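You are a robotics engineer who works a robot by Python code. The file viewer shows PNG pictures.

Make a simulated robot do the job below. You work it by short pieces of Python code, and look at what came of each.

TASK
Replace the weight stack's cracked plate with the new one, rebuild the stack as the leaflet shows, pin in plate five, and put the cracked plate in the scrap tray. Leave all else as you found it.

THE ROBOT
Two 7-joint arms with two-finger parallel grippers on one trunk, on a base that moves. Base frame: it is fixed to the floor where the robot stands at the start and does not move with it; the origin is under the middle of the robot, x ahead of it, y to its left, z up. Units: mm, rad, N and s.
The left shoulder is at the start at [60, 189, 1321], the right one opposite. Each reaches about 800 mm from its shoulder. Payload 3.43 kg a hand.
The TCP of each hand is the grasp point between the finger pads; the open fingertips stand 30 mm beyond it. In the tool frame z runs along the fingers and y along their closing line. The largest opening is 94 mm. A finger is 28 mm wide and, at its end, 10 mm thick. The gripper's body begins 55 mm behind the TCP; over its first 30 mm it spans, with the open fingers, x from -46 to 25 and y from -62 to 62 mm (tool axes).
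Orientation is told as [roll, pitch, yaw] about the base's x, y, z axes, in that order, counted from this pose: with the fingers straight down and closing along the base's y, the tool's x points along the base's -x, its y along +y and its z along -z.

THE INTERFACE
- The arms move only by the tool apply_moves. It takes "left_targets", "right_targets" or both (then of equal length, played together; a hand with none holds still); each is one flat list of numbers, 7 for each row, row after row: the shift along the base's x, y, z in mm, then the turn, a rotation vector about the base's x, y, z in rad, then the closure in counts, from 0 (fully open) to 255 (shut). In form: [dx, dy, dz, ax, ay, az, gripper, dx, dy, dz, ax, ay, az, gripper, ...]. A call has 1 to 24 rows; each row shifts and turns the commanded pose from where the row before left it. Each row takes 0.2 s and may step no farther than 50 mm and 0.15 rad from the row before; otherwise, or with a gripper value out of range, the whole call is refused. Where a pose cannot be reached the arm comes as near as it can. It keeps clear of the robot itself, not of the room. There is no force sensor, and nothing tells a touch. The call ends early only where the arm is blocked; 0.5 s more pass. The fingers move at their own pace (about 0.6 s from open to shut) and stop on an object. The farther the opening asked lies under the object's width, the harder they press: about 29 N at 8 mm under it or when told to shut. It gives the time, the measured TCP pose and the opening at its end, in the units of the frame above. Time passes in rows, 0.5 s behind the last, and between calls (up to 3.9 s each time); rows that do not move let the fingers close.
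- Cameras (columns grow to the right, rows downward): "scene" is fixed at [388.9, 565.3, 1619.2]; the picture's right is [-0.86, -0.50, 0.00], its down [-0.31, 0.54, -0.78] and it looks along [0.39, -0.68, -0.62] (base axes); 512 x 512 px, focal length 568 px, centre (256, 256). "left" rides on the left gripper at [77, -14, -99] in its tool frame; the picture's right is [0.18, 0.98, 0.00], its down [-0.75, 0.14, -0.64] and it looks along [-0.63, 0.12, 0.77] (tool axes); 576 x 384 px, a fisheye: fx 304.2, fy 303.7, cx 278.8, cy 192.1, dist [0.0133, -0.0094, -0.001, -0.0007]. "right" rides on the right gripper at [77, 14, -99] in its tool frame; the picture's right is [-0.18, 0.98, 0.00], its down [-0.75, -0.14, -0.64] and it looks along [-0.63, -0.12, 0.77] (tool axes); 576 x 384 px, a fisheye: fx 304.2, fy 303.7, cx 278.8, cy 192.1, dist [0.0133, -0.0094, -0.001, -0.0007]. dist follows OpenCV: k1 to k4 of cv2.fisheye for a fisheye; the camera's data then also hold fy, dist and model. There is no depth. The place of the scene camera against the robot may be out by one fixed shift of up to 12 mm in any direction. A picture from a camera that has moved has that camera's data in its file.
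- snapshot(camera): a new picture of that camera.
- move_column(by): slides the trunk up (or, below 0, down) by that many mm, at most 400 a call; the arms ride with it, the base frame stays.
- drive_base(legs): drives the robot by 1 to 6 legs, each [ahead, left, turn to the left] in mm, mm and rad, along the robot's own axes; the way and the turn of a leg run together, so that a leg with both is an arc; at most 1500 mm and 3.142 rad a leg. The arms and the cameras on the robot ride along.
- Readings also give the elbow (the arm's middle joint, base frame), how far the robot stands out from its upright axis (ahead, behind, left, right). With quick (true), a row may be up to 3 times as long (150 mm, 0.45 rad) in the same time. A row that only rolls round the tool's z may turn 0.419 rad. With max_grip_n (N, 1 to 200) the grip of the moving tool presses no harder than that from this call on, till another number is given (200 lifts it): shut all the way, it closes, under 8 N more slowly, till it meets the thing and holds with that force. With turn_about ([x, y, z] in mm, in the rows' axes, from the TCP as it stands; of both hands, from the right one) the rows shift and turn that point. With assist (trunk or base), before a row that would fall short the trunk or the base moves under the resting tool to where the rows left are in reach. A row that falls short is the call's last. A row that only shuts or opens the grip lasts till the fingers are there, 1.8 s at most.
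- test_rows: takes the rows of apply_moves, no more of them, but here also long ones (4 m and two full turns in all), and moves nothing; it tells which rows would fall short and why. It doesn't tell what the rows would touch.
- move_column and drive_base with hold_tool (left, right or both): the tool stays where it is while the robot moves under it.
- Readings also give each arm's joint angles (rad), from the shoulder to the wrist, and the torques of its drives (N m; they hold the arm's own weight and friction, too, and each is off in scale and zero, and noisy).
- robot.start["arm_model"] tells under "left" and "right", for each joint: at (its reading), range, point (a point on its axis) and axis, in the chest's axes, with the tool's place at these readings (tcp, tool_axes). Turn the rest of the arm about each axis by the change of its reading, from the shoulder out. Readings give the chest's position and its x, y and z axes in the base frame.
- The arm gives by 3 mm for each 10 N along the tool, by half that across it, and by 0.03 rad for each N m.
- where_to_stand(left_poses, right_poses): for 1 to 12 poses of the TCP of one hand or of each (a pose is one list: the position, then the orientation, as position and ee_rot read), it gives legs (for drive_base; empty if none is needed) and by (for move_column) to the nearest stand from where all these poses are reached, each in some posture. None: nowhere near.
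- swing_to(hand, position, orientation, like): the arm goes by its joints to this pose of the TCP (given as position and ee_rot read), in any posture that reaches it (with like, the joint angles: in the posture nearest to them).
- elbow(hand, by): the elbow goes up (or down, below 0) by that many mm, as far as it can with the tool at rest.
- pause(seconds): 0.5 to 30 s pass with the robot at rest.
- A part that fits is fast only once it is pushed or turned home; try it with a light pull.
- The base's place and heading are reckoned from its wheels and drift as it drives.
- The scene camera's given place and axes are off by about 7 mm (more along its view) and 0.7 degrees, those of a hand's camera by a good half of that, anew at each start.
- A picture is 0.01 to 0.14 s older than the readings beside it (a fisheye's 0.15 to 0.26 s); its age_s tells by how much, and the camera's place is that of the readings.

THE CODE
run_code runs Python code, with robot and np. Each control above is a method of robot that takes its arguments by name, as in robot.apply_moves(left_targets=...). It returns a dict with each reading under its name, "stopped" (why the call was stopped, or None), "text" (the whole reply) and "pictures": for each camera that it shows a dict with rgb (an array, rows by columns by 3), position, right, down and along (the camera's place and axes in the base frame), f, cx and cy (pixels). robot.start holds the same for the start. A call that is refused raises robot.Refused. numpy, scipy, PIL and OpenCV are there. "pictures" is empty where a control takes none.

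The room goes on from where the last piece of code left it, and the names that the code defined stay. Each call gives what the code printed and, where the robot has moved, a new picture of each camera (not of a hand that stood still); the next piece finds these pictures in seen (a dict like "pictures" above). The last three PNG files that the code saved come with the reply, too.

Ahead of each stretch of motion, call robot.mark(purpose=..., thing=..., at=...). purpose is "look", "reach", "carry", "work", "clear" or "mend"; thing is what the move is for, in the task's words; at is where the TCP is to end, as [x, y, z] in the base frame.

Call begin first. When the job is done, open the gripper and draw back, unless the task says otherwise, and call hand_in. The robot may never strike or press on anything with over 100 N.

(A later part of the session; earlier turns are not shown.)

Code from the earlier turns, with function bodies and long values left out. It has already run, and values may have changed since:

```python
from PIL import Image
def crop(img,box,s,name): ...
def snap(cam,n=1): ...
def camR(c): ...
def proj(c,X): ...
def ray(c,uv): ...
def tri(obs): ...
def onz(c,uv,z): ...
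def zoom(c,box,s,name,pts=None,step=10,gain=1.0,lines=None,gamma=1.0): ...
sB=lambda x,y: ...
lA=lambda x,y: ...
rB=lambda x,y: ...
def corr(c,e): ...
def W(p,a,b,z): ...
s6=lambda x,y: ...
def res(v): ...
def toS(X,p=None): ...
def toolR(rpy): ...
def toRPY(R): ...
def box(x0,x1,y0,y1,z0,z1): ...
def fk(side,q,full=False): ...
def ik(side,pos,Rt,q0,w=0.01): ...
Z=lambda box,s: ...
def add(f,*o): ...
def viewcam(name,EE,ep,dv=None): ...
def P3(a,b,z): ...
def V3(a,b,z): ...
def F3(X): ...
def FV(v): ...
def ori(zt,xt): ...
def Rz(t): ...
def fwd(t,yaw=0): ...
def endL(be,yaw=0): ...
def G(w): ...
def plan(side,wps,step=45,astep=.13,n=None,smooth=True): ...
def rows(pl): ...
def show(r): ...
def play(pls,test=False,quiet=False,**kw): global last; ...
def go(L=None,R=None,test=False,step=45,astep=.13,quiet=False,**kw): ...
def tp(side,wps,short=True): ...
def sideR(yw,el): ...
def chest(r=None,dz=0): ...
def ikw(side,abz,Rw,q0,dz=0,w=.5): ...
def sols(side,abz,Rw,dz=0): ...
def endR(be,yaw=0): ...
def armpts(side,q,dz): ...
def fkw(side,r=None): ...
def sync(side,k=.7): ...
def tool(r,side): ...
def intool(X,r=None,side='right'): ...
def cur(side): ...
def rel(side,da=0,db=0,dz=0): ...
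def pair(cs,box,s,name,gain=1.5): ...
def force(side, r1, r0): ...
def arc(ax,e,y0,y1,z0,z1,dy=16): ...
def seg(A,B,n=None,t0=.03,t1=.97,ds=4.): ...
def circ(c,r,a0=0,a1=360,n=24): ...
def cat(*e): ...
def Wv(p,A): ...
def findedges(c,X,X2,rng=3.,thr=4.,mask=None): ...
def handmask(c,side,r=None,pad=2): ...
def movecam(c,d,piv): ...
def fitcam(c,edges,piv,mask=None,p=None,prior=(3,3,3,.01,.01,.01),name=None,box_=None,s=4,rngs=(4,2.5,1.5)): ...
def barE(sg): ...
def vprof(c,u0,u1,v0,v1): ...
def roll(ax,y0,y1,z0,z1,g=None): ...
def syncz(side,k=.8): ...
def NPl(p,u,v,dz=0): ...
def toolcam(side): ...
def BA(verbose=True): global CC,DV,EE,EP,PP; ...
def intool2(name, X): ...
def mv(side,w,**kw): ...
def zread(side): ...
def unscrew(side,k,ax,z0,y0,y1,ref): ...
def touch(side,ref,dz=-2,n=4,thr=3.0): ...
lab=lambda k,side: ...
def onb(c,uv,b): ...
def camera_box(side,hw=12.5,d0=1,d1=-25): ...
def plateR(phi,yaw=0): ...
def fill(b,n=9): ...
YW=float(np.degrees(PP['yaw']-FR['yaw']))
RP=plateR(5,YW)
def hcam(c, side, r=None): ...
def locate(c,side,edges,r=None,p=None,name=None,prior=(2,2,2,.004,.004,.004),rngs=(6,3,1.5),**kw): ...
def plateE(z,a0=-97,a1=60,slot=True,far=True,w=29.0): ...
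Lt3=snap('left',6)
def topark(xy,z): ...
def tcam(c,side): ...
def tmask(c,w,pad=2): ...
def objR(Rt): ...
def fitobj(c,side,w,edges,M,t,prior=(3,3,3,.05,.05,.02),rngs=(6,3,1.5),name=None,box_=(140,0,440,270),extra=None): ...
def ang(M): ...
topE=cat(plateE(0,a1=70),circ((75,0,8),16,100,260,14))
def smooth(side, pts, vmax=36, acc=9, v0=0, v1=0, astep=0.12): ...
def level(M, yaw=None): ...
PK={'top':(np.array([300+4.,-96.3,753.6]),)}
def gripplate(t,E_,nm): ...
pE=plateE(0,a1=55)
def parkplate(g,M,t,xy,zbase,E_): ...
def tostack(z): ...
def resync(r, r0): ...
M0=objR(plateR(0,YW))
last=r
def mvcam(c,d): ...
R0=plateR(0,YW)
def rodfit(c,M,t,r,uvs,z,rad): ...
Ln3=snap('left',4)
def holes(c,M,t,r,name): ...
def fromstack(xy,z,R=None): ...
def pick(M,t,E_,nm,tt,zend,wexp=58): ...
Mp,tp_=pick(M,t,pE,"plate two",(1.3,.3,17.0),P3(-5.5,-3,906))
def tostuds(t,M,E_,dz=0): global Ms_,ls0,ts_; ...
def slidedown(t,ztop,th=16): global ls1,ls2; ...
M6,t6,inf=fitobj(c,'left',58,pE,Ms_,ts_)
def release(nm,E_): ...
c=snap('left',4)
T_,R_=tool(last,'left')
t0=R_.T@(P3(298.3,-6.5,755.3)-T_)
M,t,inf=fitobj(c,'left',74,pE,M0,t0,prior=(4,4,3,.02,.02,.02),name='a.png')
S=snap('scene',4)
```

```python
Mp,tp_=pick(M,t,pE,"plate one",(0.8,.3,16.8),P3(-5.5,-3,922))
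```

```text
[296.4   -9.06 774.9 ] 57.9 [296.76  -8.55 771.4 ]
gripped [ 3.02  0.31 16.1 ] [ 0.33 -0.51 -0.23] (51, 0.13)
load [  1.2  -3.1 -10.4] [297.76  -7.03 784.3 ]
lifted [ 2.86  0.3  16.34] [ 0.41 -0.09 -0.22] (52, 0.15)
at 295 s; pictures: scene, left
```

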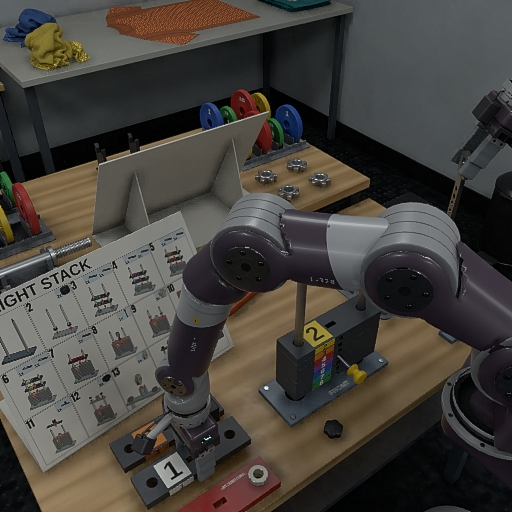

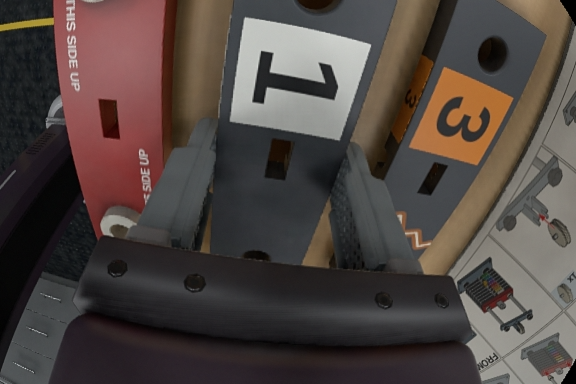

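```python
c=tostuds(tp_,Mp,pE)
```

```text
[  -7.75    2.   1105.2 ] None
[ 3.14  0.29 15.95] [ 0.42 -1.   -0.19] (51, 0.15)
plate top [  -4.73    2.24 1089.23]
[  -6.93    1.64 1085.3 ] [0.2 0.4 0.5]
[ 2.95  0.26 16.22] [ 0.44 -0.31 -0.17] (51, 0.13)
at 300 s; pictures: scene, left, a.png
```

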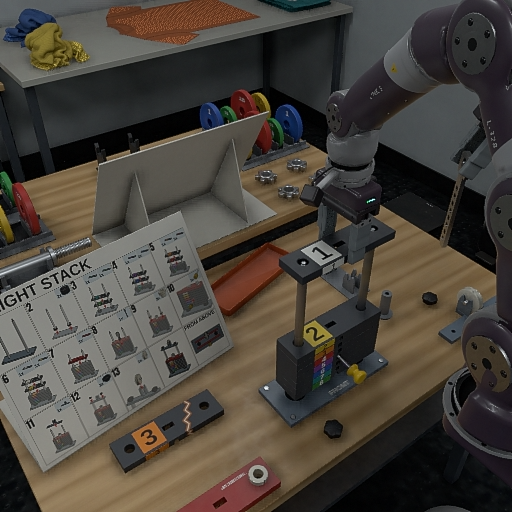

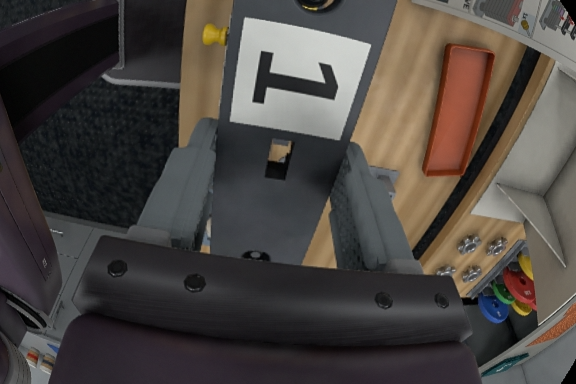

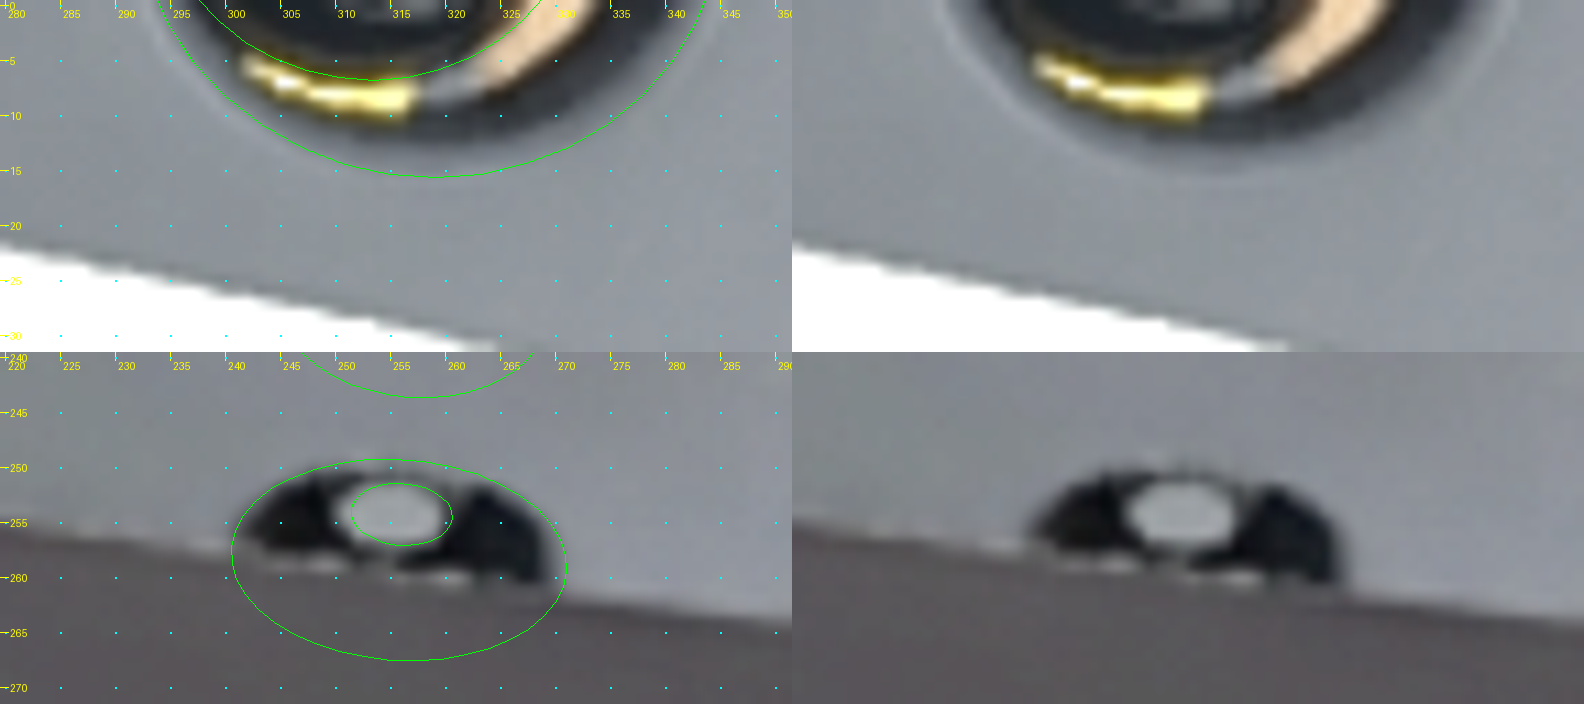

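```python
def slidedown(t,ztop,da=0,db=0,th=16):
    global ls1,ls2
    ls1=last; a=cur('left')[0]+da; b=-1+db
    go(L=[((a,b,cur('left')[2]-2),None,None,5),((a,b,1074+t[2]-16.35),None,None,5)],quiet=True); F=force('left',last,ls1); print(F3(last['left_position']),F)
    if abs(F[2])>5: return False
    zc=ztop+th+t[2]+1.2
    go(L=smooth('left',[((a,b,1058),None),((a+.2,-3.2,1012),RP),((a+.6,-4,zc+9),RP)],vmax=24,acc=8),quiet=True); ls2=last; print(F3(last['left_position']),force('left',last,ls1))
    go(L=[((a+.6,-4,zc),None,None,4.5)],quiet=True); F=force('left',last,ls2); print(F3(last['left_position']),F)
    return F
F=slidedown(ts_,888.5,.5,-.5)
c=snap('left',4); M6,t6,inf=fitobj(c,'left',58,pE,Ms_,ts_); T_,R_=tool(last,'left'); print(t6,ang(M6),inf,F3(T_+R_@t6))
```

```text
[  -6.55    1.25 1071.8 ] [-2.6 -0.6  2.4]
[ -7.17  -0.88 928.7 ] [-0.2  3.6  4. ]
[ -6.58  -0.05 922.8 ] [ 2.1 -0.5  9.9]
[ 2.89  0.32 16.28] [ 0.64 -0.62 -0.21] (52, 0.14) [ -3.73   1.63 906.59]
at 304 s; pictures: scene, left
```

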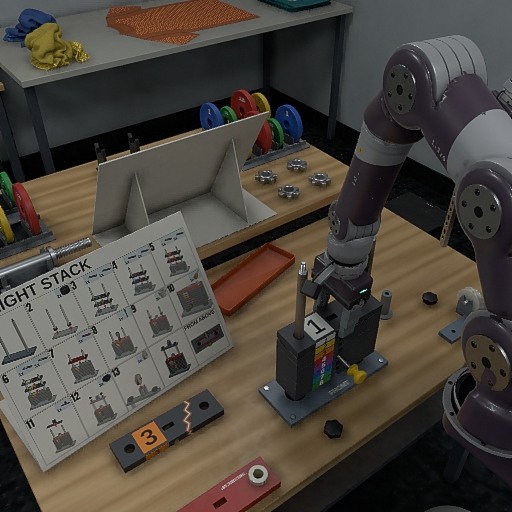

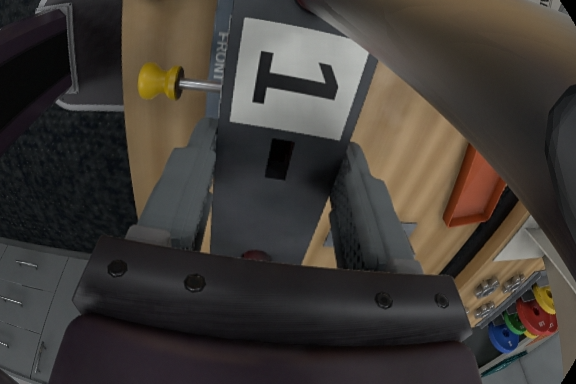

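```python
release("plate one",pE)
robot.mark(purpose="reach",thing="top plate",at=list(P3(300,-95,772)))
w=fromstack((300,-95),812)
go(L=w,test=True,astep=.15)
print(topE[0].min(0),topE[0].max(0),len(topE[0]))
zoom(Lt3,(180,0,420,280),4,'a.png',step=0,gain=1.3)
```

```text
seated [ 1.97  2.94 15.59] [ 0.58 -5.83 -0.65] (69, 0.14) [ -2.72   2.46 905.4 ]
left 21 every row is in reach
[-100.  -29.    0.] [72.22 29.    8.  ] 120
at 306 s; pictures: scene, left, a.png
```

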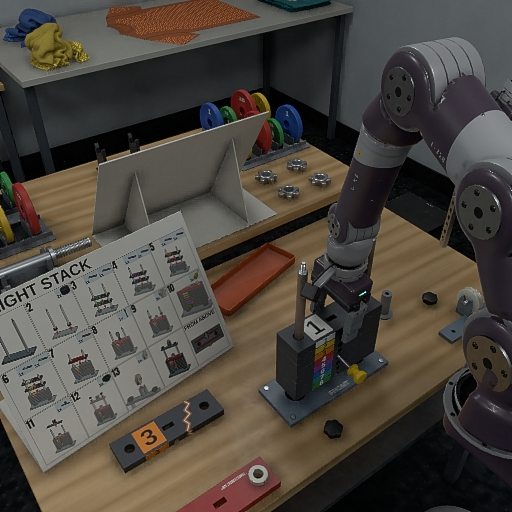

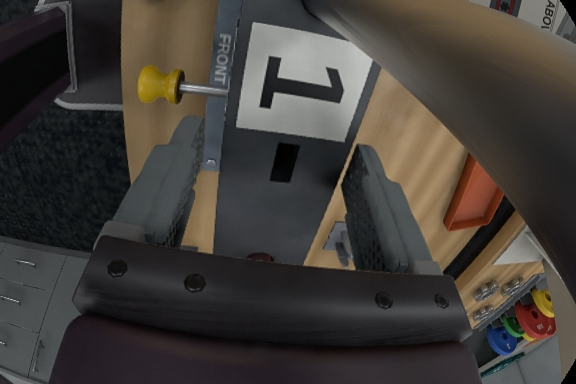

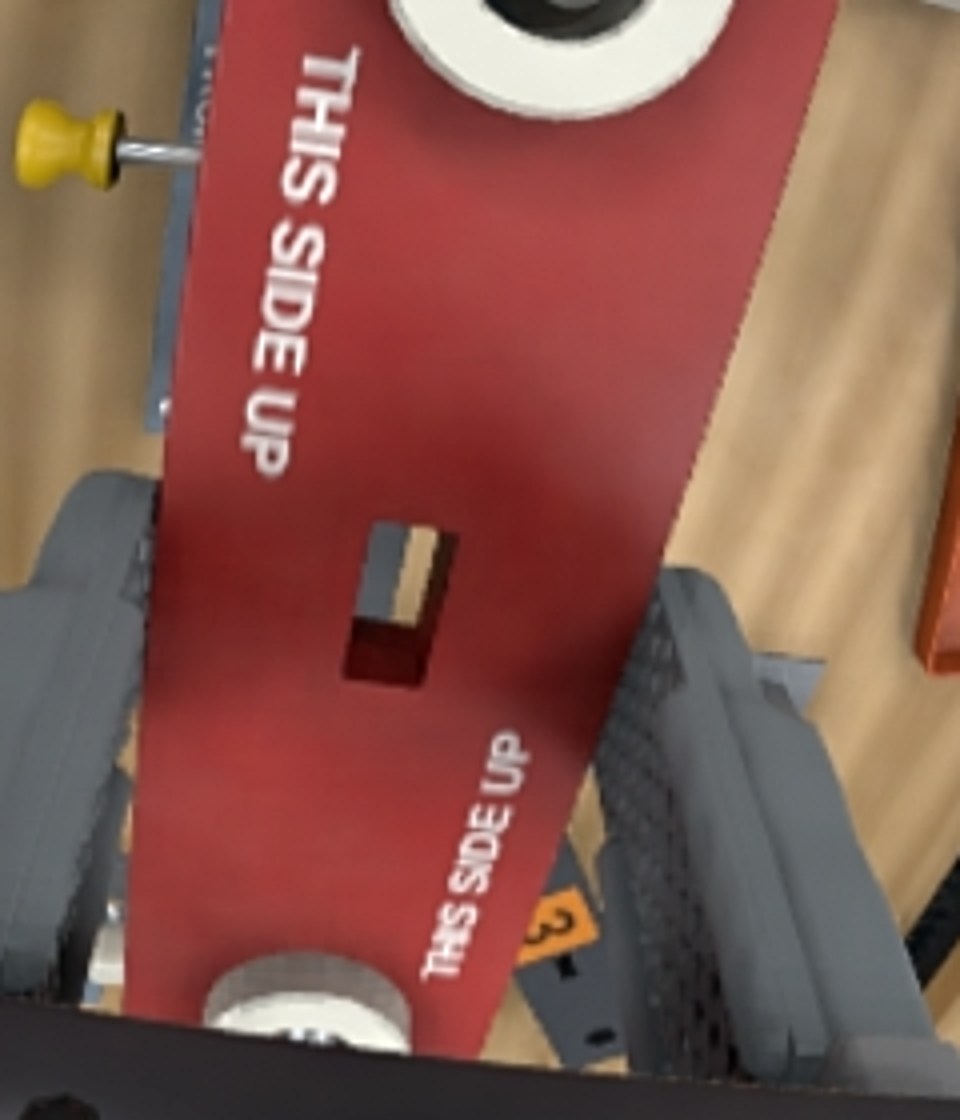

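```python
for k in '12c': print(k,ang(PK[k][2]),PK[k][3])
for k,v in list(globals().items()):
    if isinstance(v,np.ndarray) and v.shape==(3,3) and k.startswith('M'): print(k,ang(v))
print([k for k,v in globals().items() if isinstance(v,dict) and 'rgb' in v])
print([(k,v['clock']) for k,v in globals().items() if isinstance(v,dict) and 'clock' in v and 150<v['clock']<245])
```

```text
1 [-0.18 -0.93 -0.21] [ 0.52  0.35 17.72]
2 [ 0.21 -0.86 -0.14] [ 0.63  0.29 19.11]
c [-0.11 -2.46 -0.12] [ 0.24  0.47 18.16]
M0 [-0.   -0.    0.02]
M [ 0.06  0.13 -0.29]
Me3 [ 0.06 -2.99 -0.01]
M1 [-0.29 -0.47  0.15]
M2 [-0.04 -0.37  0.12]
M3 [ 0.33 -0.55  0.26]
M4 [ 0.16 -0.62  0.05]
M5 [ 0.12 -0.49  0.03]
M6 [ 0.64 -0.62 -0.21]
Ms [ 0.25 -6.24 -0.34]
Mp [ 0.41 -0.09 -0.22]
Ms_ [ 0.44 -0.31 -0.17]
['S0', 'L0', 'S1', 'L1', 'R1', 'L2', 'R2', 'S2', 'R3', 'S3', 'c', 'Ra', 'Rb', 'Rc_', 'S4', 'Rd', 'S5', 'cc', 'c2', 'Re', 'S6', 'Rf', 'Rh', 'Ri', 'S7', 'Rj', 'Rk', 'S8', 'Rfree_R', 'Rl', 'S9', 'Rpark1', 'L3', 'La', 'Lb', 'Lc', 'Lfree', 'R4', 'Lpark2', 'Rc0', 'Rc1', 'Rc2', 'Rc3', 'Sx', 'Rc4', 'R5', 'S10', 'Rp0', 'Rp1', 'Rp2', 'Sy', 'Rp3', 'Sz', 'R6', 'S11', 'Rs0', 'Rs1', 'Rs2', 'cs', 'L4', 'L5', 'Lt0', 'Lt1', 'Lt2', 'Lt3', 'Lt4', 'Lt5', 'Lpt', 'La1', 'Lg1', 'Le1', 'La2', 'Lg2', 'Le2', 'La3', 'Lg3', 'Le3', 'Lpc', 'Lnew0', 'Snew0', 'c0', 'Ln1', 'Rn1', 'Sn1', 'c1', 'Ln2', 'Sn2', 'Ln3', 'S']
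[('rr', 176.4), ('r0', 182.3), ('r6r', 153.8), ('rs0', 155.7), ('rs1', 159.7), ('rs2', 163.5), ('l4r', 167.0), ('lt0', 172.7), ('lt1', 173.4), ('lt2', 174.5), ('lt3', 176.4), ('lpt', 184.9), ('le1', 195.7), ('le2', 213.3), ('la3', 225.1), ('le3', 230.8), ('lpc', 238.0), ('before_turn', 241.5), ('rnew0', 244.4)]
at 306 s; pictures: none, as the robot has not moved
```

```python
Mq,tq=objR(RP),np.array([4.3,1,17.5])
for n in ['Lt1','Lt2','Lt3','Lt4','Lt5']:
    Mq,tq,inf=fitobj(globals()[n],'left',58,topE,Mq,tq,prior=(3,3,3,.08,.05,.02)); print(n,tq,ang(Mq),inf)
for n in ['Le1','Le2','Le3']:
    Mq,tq,inf=fitobj(globals()[n],'left',58,pE,objR(plateR(3,YW)),np.array([1,.5,17.5]),prior=(3,3,3,.08,.05,.02)); print(n,tq,ang(Mq),inf)
print([ (k,F3(globals()[k]['left_position']).round(1),globals()[k]['left_grip_width']) for k in['lt0','lt1','lt2','lt3','lpt']])
ims=[]
for n in ['Lt2','Lt3','Lt4','Lpt']:
    zoom(globals()[n],(200,0,400,270),2.4,'a.png',step=0,gain=1.2); ims.append(Image.open('a.png').copy())
im=Image.new('RGB',(480*4,648))
for i,x in enumerate(ims): im.paste(x,(480*i,0))
im.save('a.png')
zoom(Ln3,(0,0,576,384),1,'b.png',step=0)
```

```text
Lt1 [ 4.32  0.8  18.54] [ 0.24 -5.42 -0.15] (70, 0.14)
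Lt2 [ 4.24  0.8  18.66] [ 0.09 -5.31 -0.19] (70, 0.14)
Lt3 [ 4.14  0.3  21.43] [-1.34 -1.14 -0.13] (73, 0.12)
Lt4 [ 3.97  0.33 21.97] [-2.11 -0.44 -0.33] (75, 0.17)
Lt5 [ 3.98  0.32 21.93] [-2.18 -0.38 -0.33] (75, 0.2)
Le1 [ 0.55  0.44 17.35] [-0.13 -1.76 -0.12] (48, 0.15)
Le2 [ 0.89  0.24 18.86] [ 0.19 -1.27 -0.12] (50, 0.13)
Le3 [ 0.5   0.43 17.85] [-0.03 -2.88  0.01] (51, 0.17)
[('lt0', array([ -4.8,  -0.7, 938.5]), 72.0), ('lt1', array([ -5.1,  -1. , 938.7]), 58.8), ('lt2', array([ -5.5,  -1.8, 951.4]), 58.8), ('lt3', array([  -4. ,   -0.6, 1078. ]), 58.0), ('lpt', array([301.1, -95.7, 775.5]), 73.7)]
at 306 s; pictures: a.png, b.png
```

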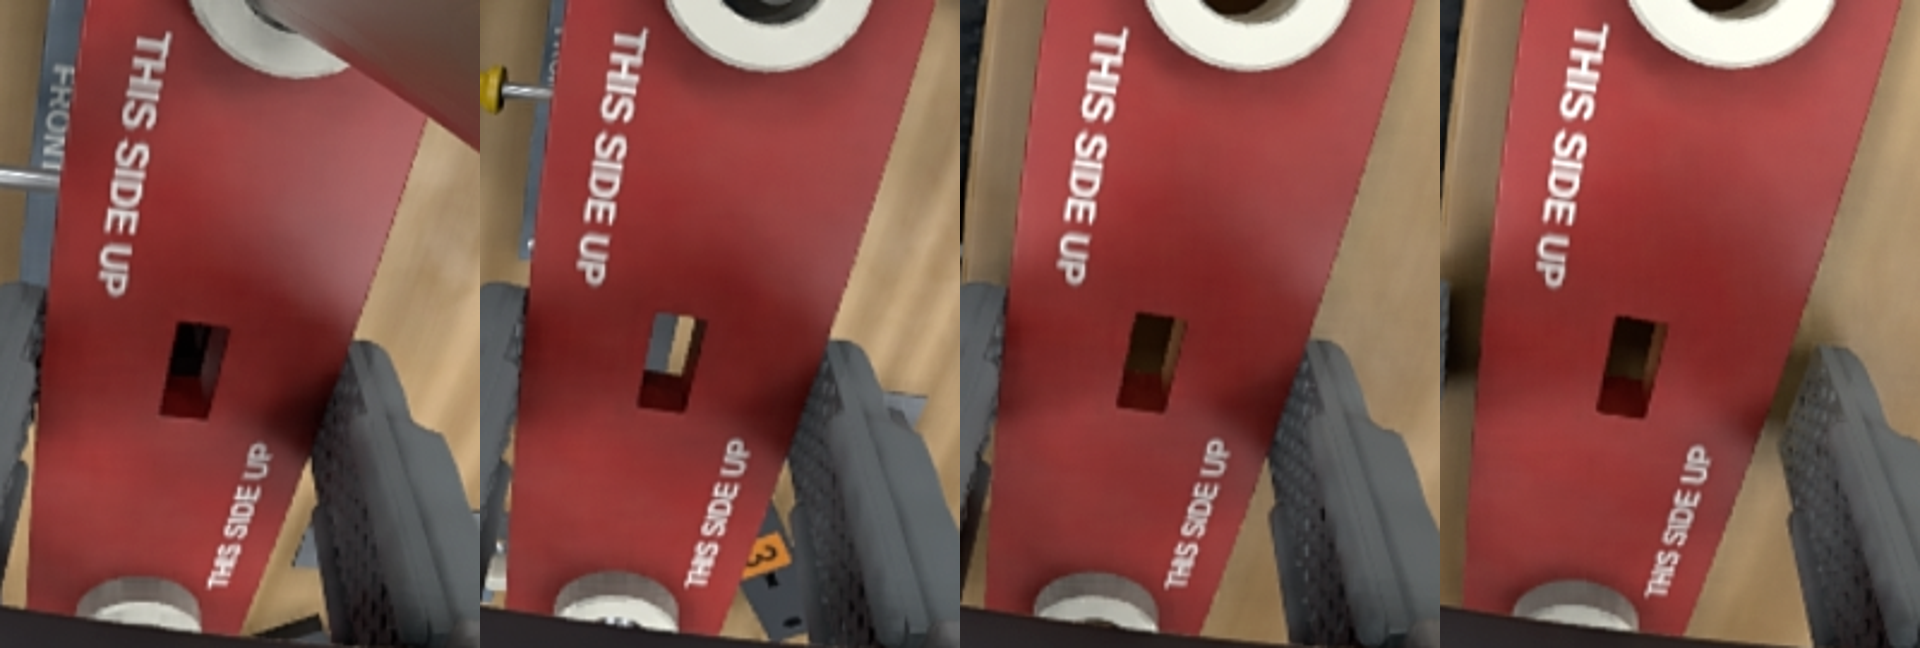

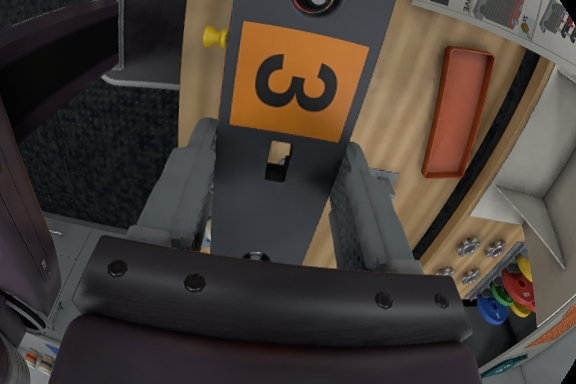

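```python
go(L=w,astep=.15,quiet=True); print(last['stopped'],F3(last['left_position']))
Lu0=snap('left',6); lu0=last; T_,R_=tool(last,'left'); t0=R_.T@(P3(301.5,-94.5,754.5)-T_)
M,t,inf=fitobj(Lu0,'left',74,topE,M0,t0,prior=(4,4,3,.02,.02,.02),name='a.png'); print(t,ang(M),inf,F3(T_+R_@t))
ct=tcam(Lu0,'left'); th=np.linspace(0,2*np.pi,60)
circ=lambda a,z,rad:np.c_[a+rad*np.cos(th),rad*np.sin(th),np.full(60,z)]
L=[circ(s*75,8,rad)@M.T+t for s in(1,-1) for rad in(8,9,15)]
zoom(ct,(230,200,290,245),16,'b.png',lines=L,step=5,gain=1.1)
S=snap('scene',4); zoom(S,(250,240,410,420),6,'c.png',step=0,gain=1.4)
```

```text
None [299.73 -92.81 809.  ]
[ 3.52 -0.82 54.08] [ 0.02  0.14 -0.47] (116, 0.15) [303.14 -93.52 754.91]
at 311 s; pictures: scene, left, a.png, b.png, c.png
```

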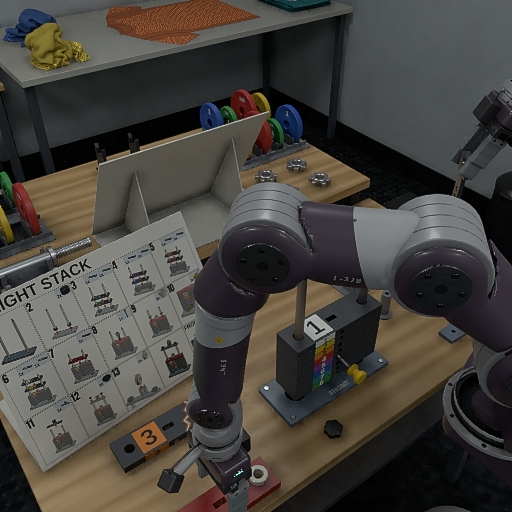

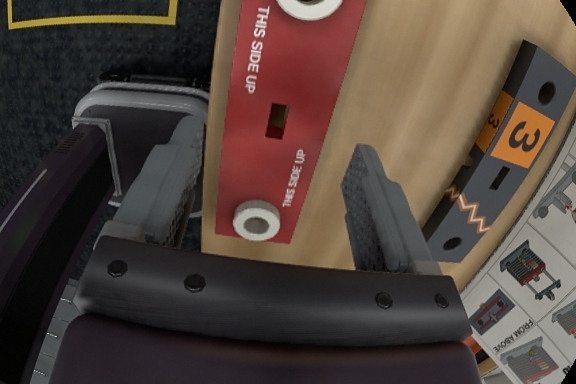

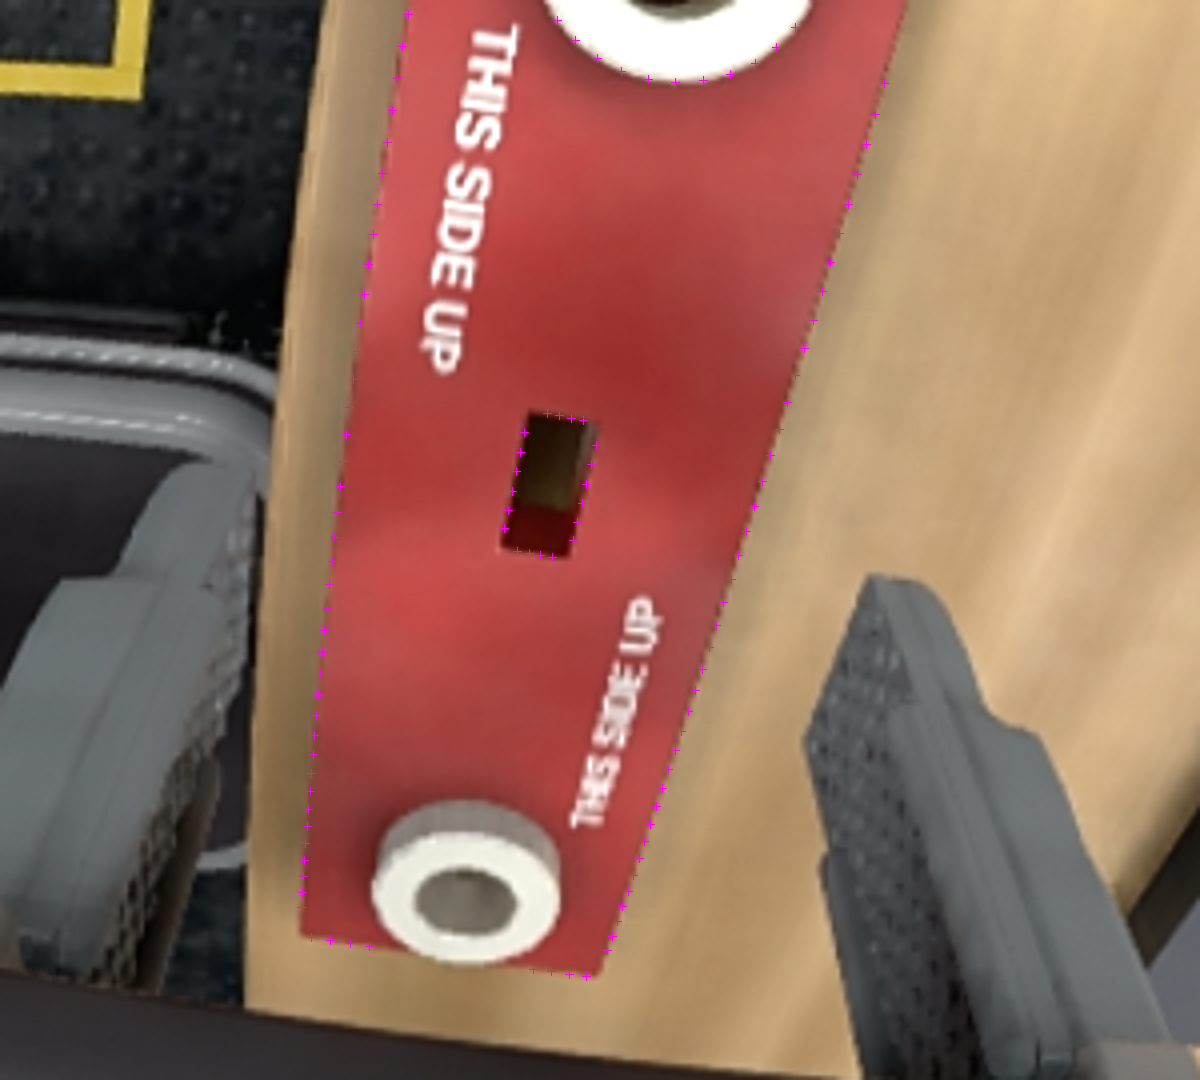

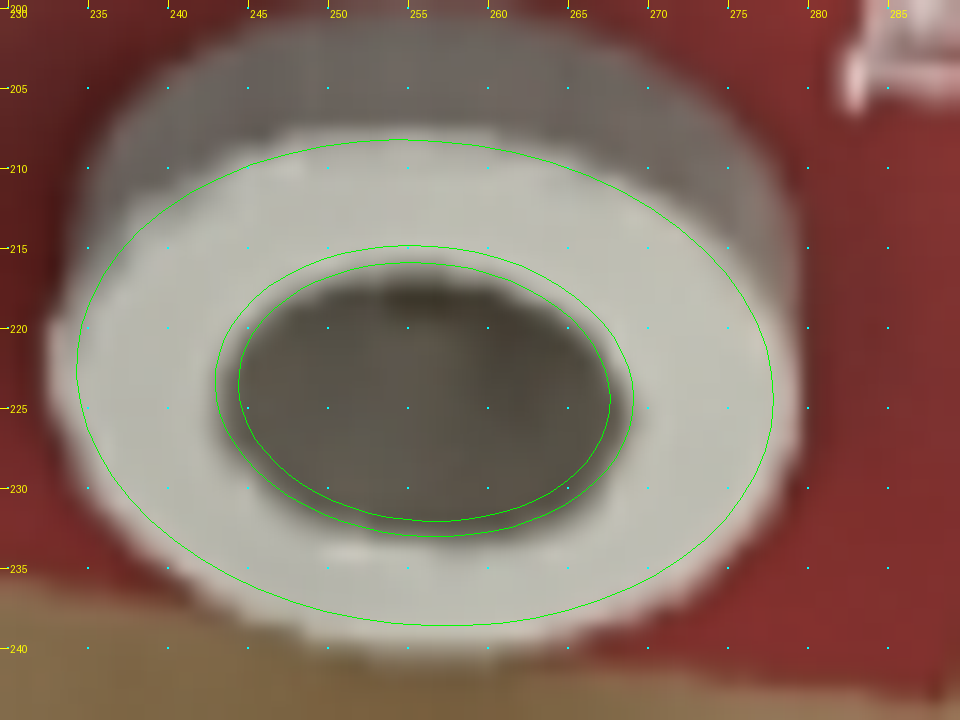

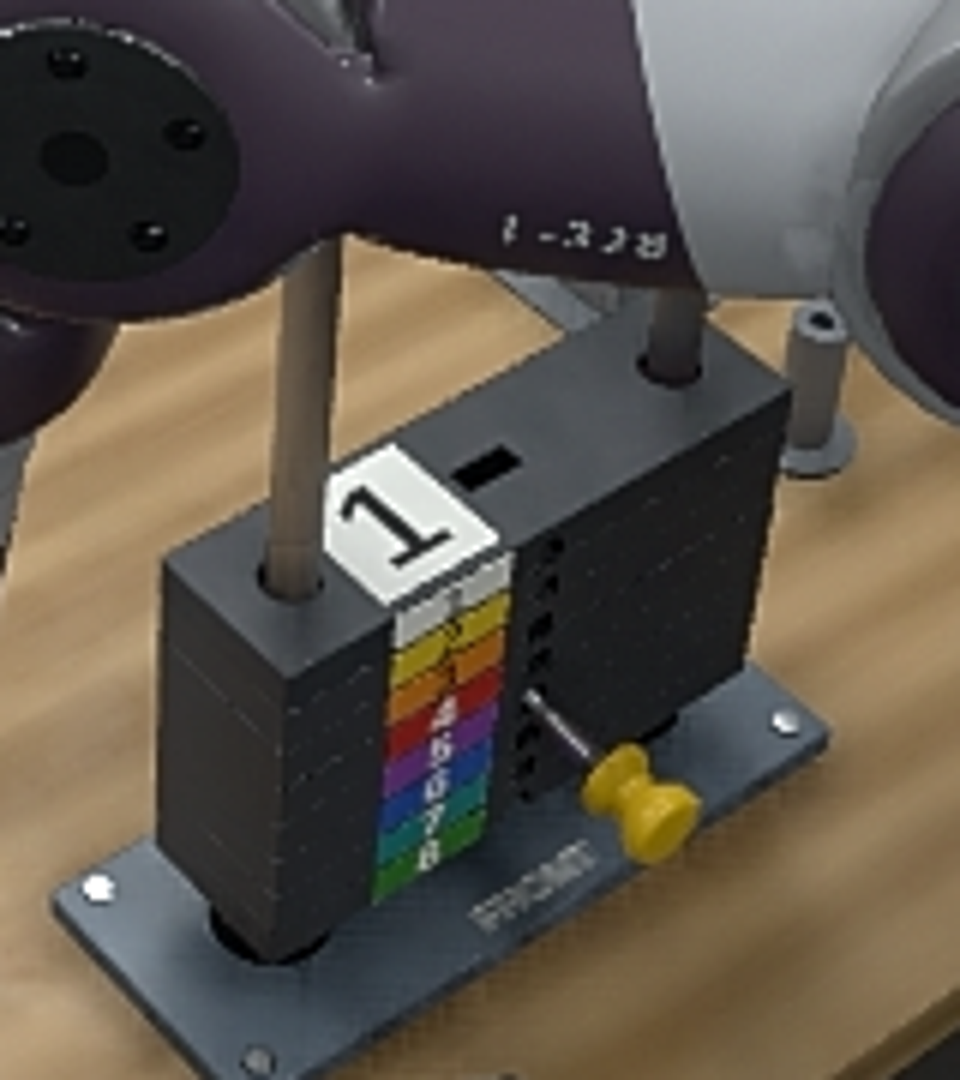

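```python
Mp,tp_=pick(M,t,topE,"top plate",(0.0,.3,17.2),P3(-5,-3,938))
```

```text
[303.45 -96.05 775.11] 58.0 [304.64 -95.54 771.8 ]
gripped [-0.44  0.28 16.8 ] [ 0.01  0.48 -0.04] (73, 0.17)
load [ -1.6  -1.2 -11. ] [306.03 -94.62 785.7 ]
lifted [-0.38  0.27 16.72] [ 0.13  0.27 -0.14] (73, 0.17)
at 314 s; pictures: scene, left
```

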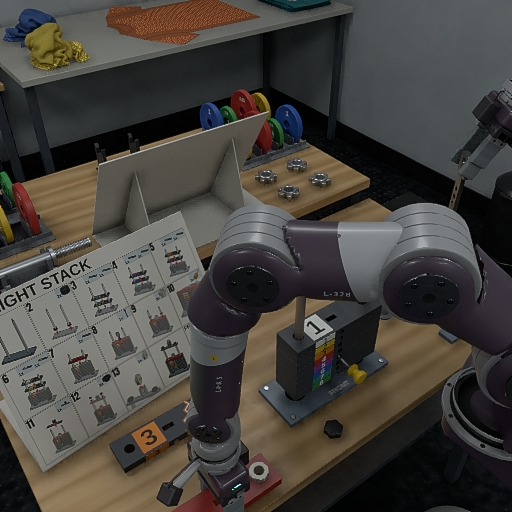

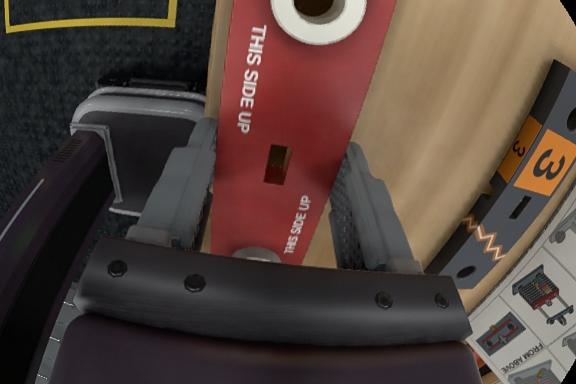

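```python
c=tostuds(tp_,Mp,topE)
if c is not None:
    Lu2=c; lu2=last
    ct=tcam(c,'left'); T_,R_=tool(last,'left'); zp=F3(T_+R_@ts_)[2]
    L=[circ(75,z,rad)@Ms_.T+ts_ for z,rad in((8,8.7),(8,16),(1050-zp,8),(1065.5-zp,2.9))]
    zoom(ct,(265,0,370,50),14,'a.png',lines=L,step=5,gain=1.3,gamma=.8); zoom(ct,(265,0,370,50),14,'b.png',step=0,gain=1.3,gamma=.7)
    S=snap('scene',4); zoom(S,(270,200,410,300),9,'c.png',step=0,gain=1.3)
```

```text
[  -3.6     0.27 1105.7 ] None
[-0.15  0.22 16.22] [ 0.46 -0.6  -0.01] (73, 0.17)
plate top [  -3.74    0.51 1089.48]
[  -2.43    3.14 1085.3 ] [0.2 0.  0.2]
[-0.19  0.25 16.42] [ 0.42 -0.43 -0.02] (72, 0.18)
at 320 s; pictures: scene, left, a.png, b.png, c.png
```

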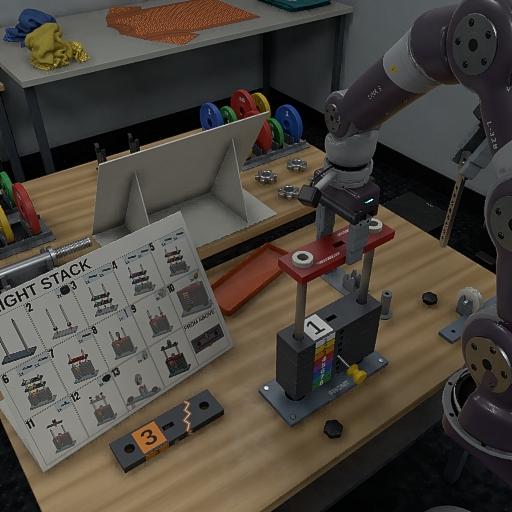

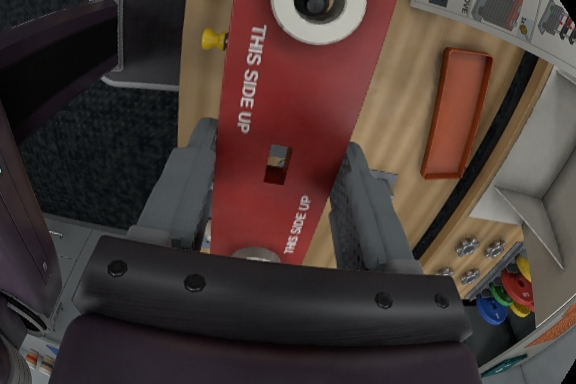

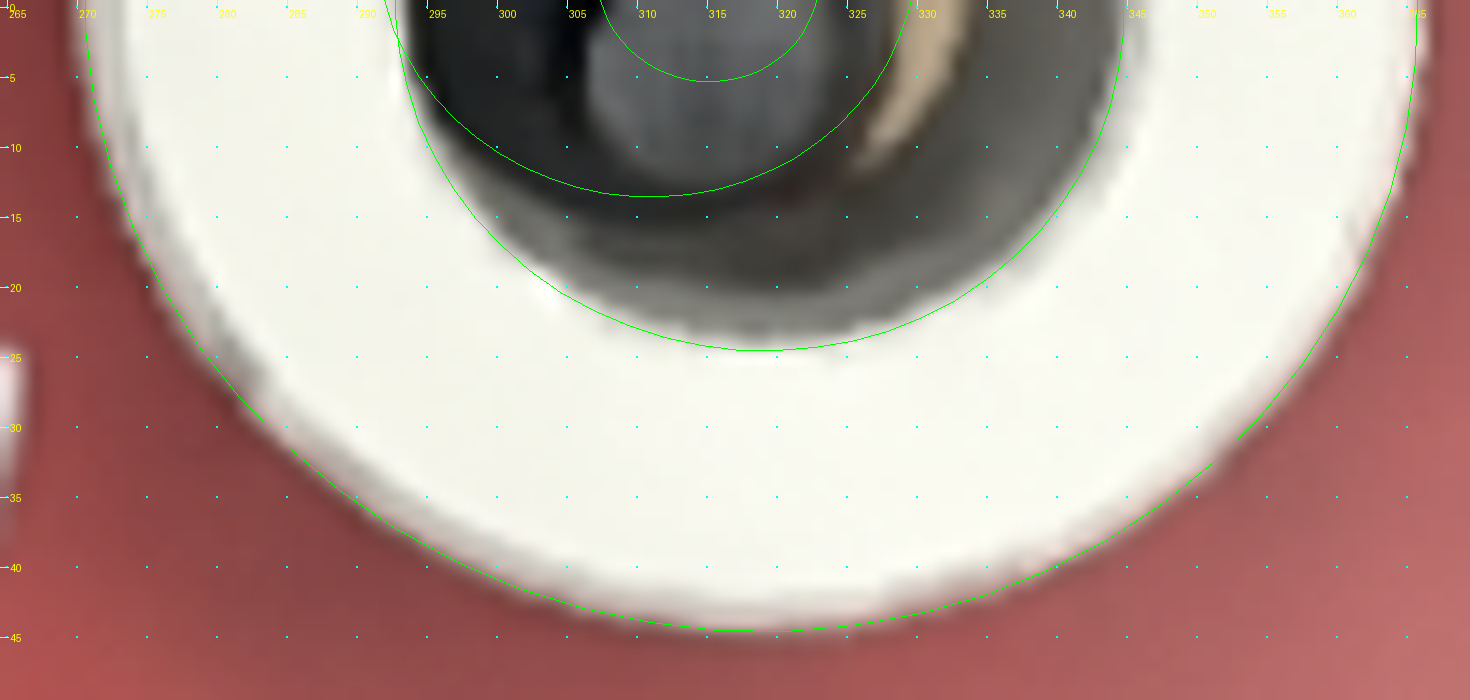

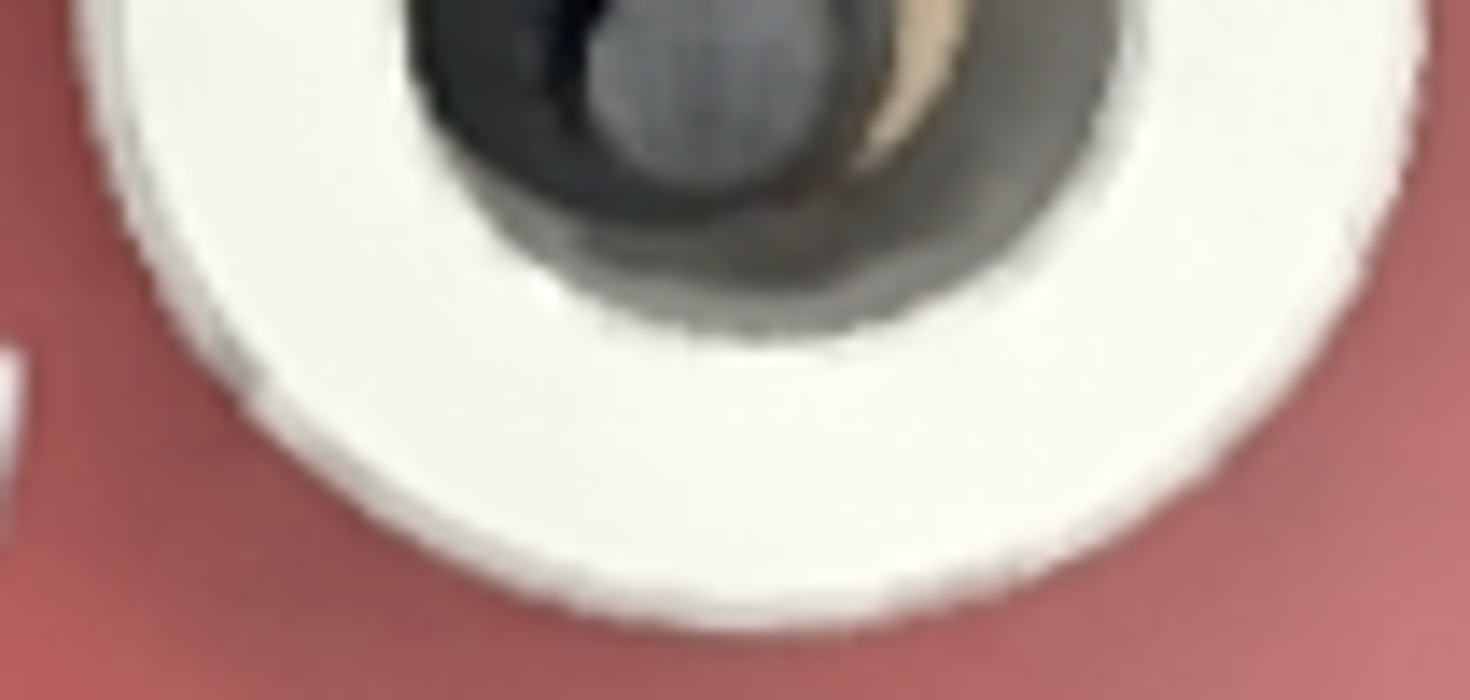

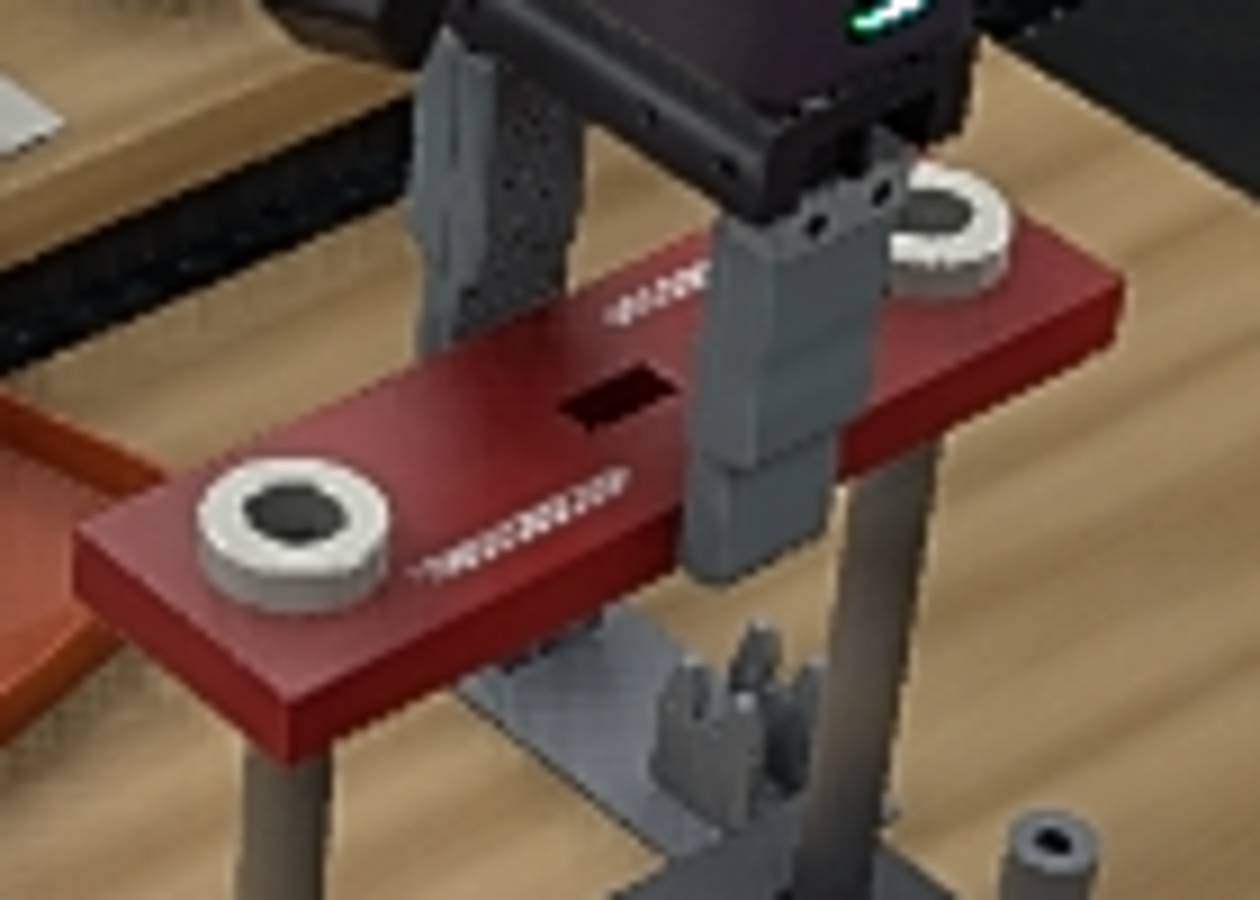

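```python
ls1=last; a=cur('left')[0]-1.1; b=-1.4
go(L=[((a,b,cur('left')[2]-1.5),None,None,5),((a,b,1072),None,None,4),(None,None,None)],quiet=True); F=force('left',last,ls1); print(F3(last['left_position']),F)
c=snap('left',4); Mq,tq,inf=fitobj(c,'left',58,topE,Ms_,ts_); print(tq,ang(Mq),inf)
zoom(c,(200,0,400,280),4,'a.png',step=0,gain=1.1)
S=snap('scene',4); zoom(S,(270,200,410,300),9,'c.png',step=0,gain=1.3)
```

```text
[  -5.01    1.77 1068.6 ] [-0.5  2.2  1.4]
[-0.1   0.23 16.26] [ 0.53 -0.57 -0.  ] (73, 0.17)
at 321 s; pictures: scene, left, a.png, c.png
```

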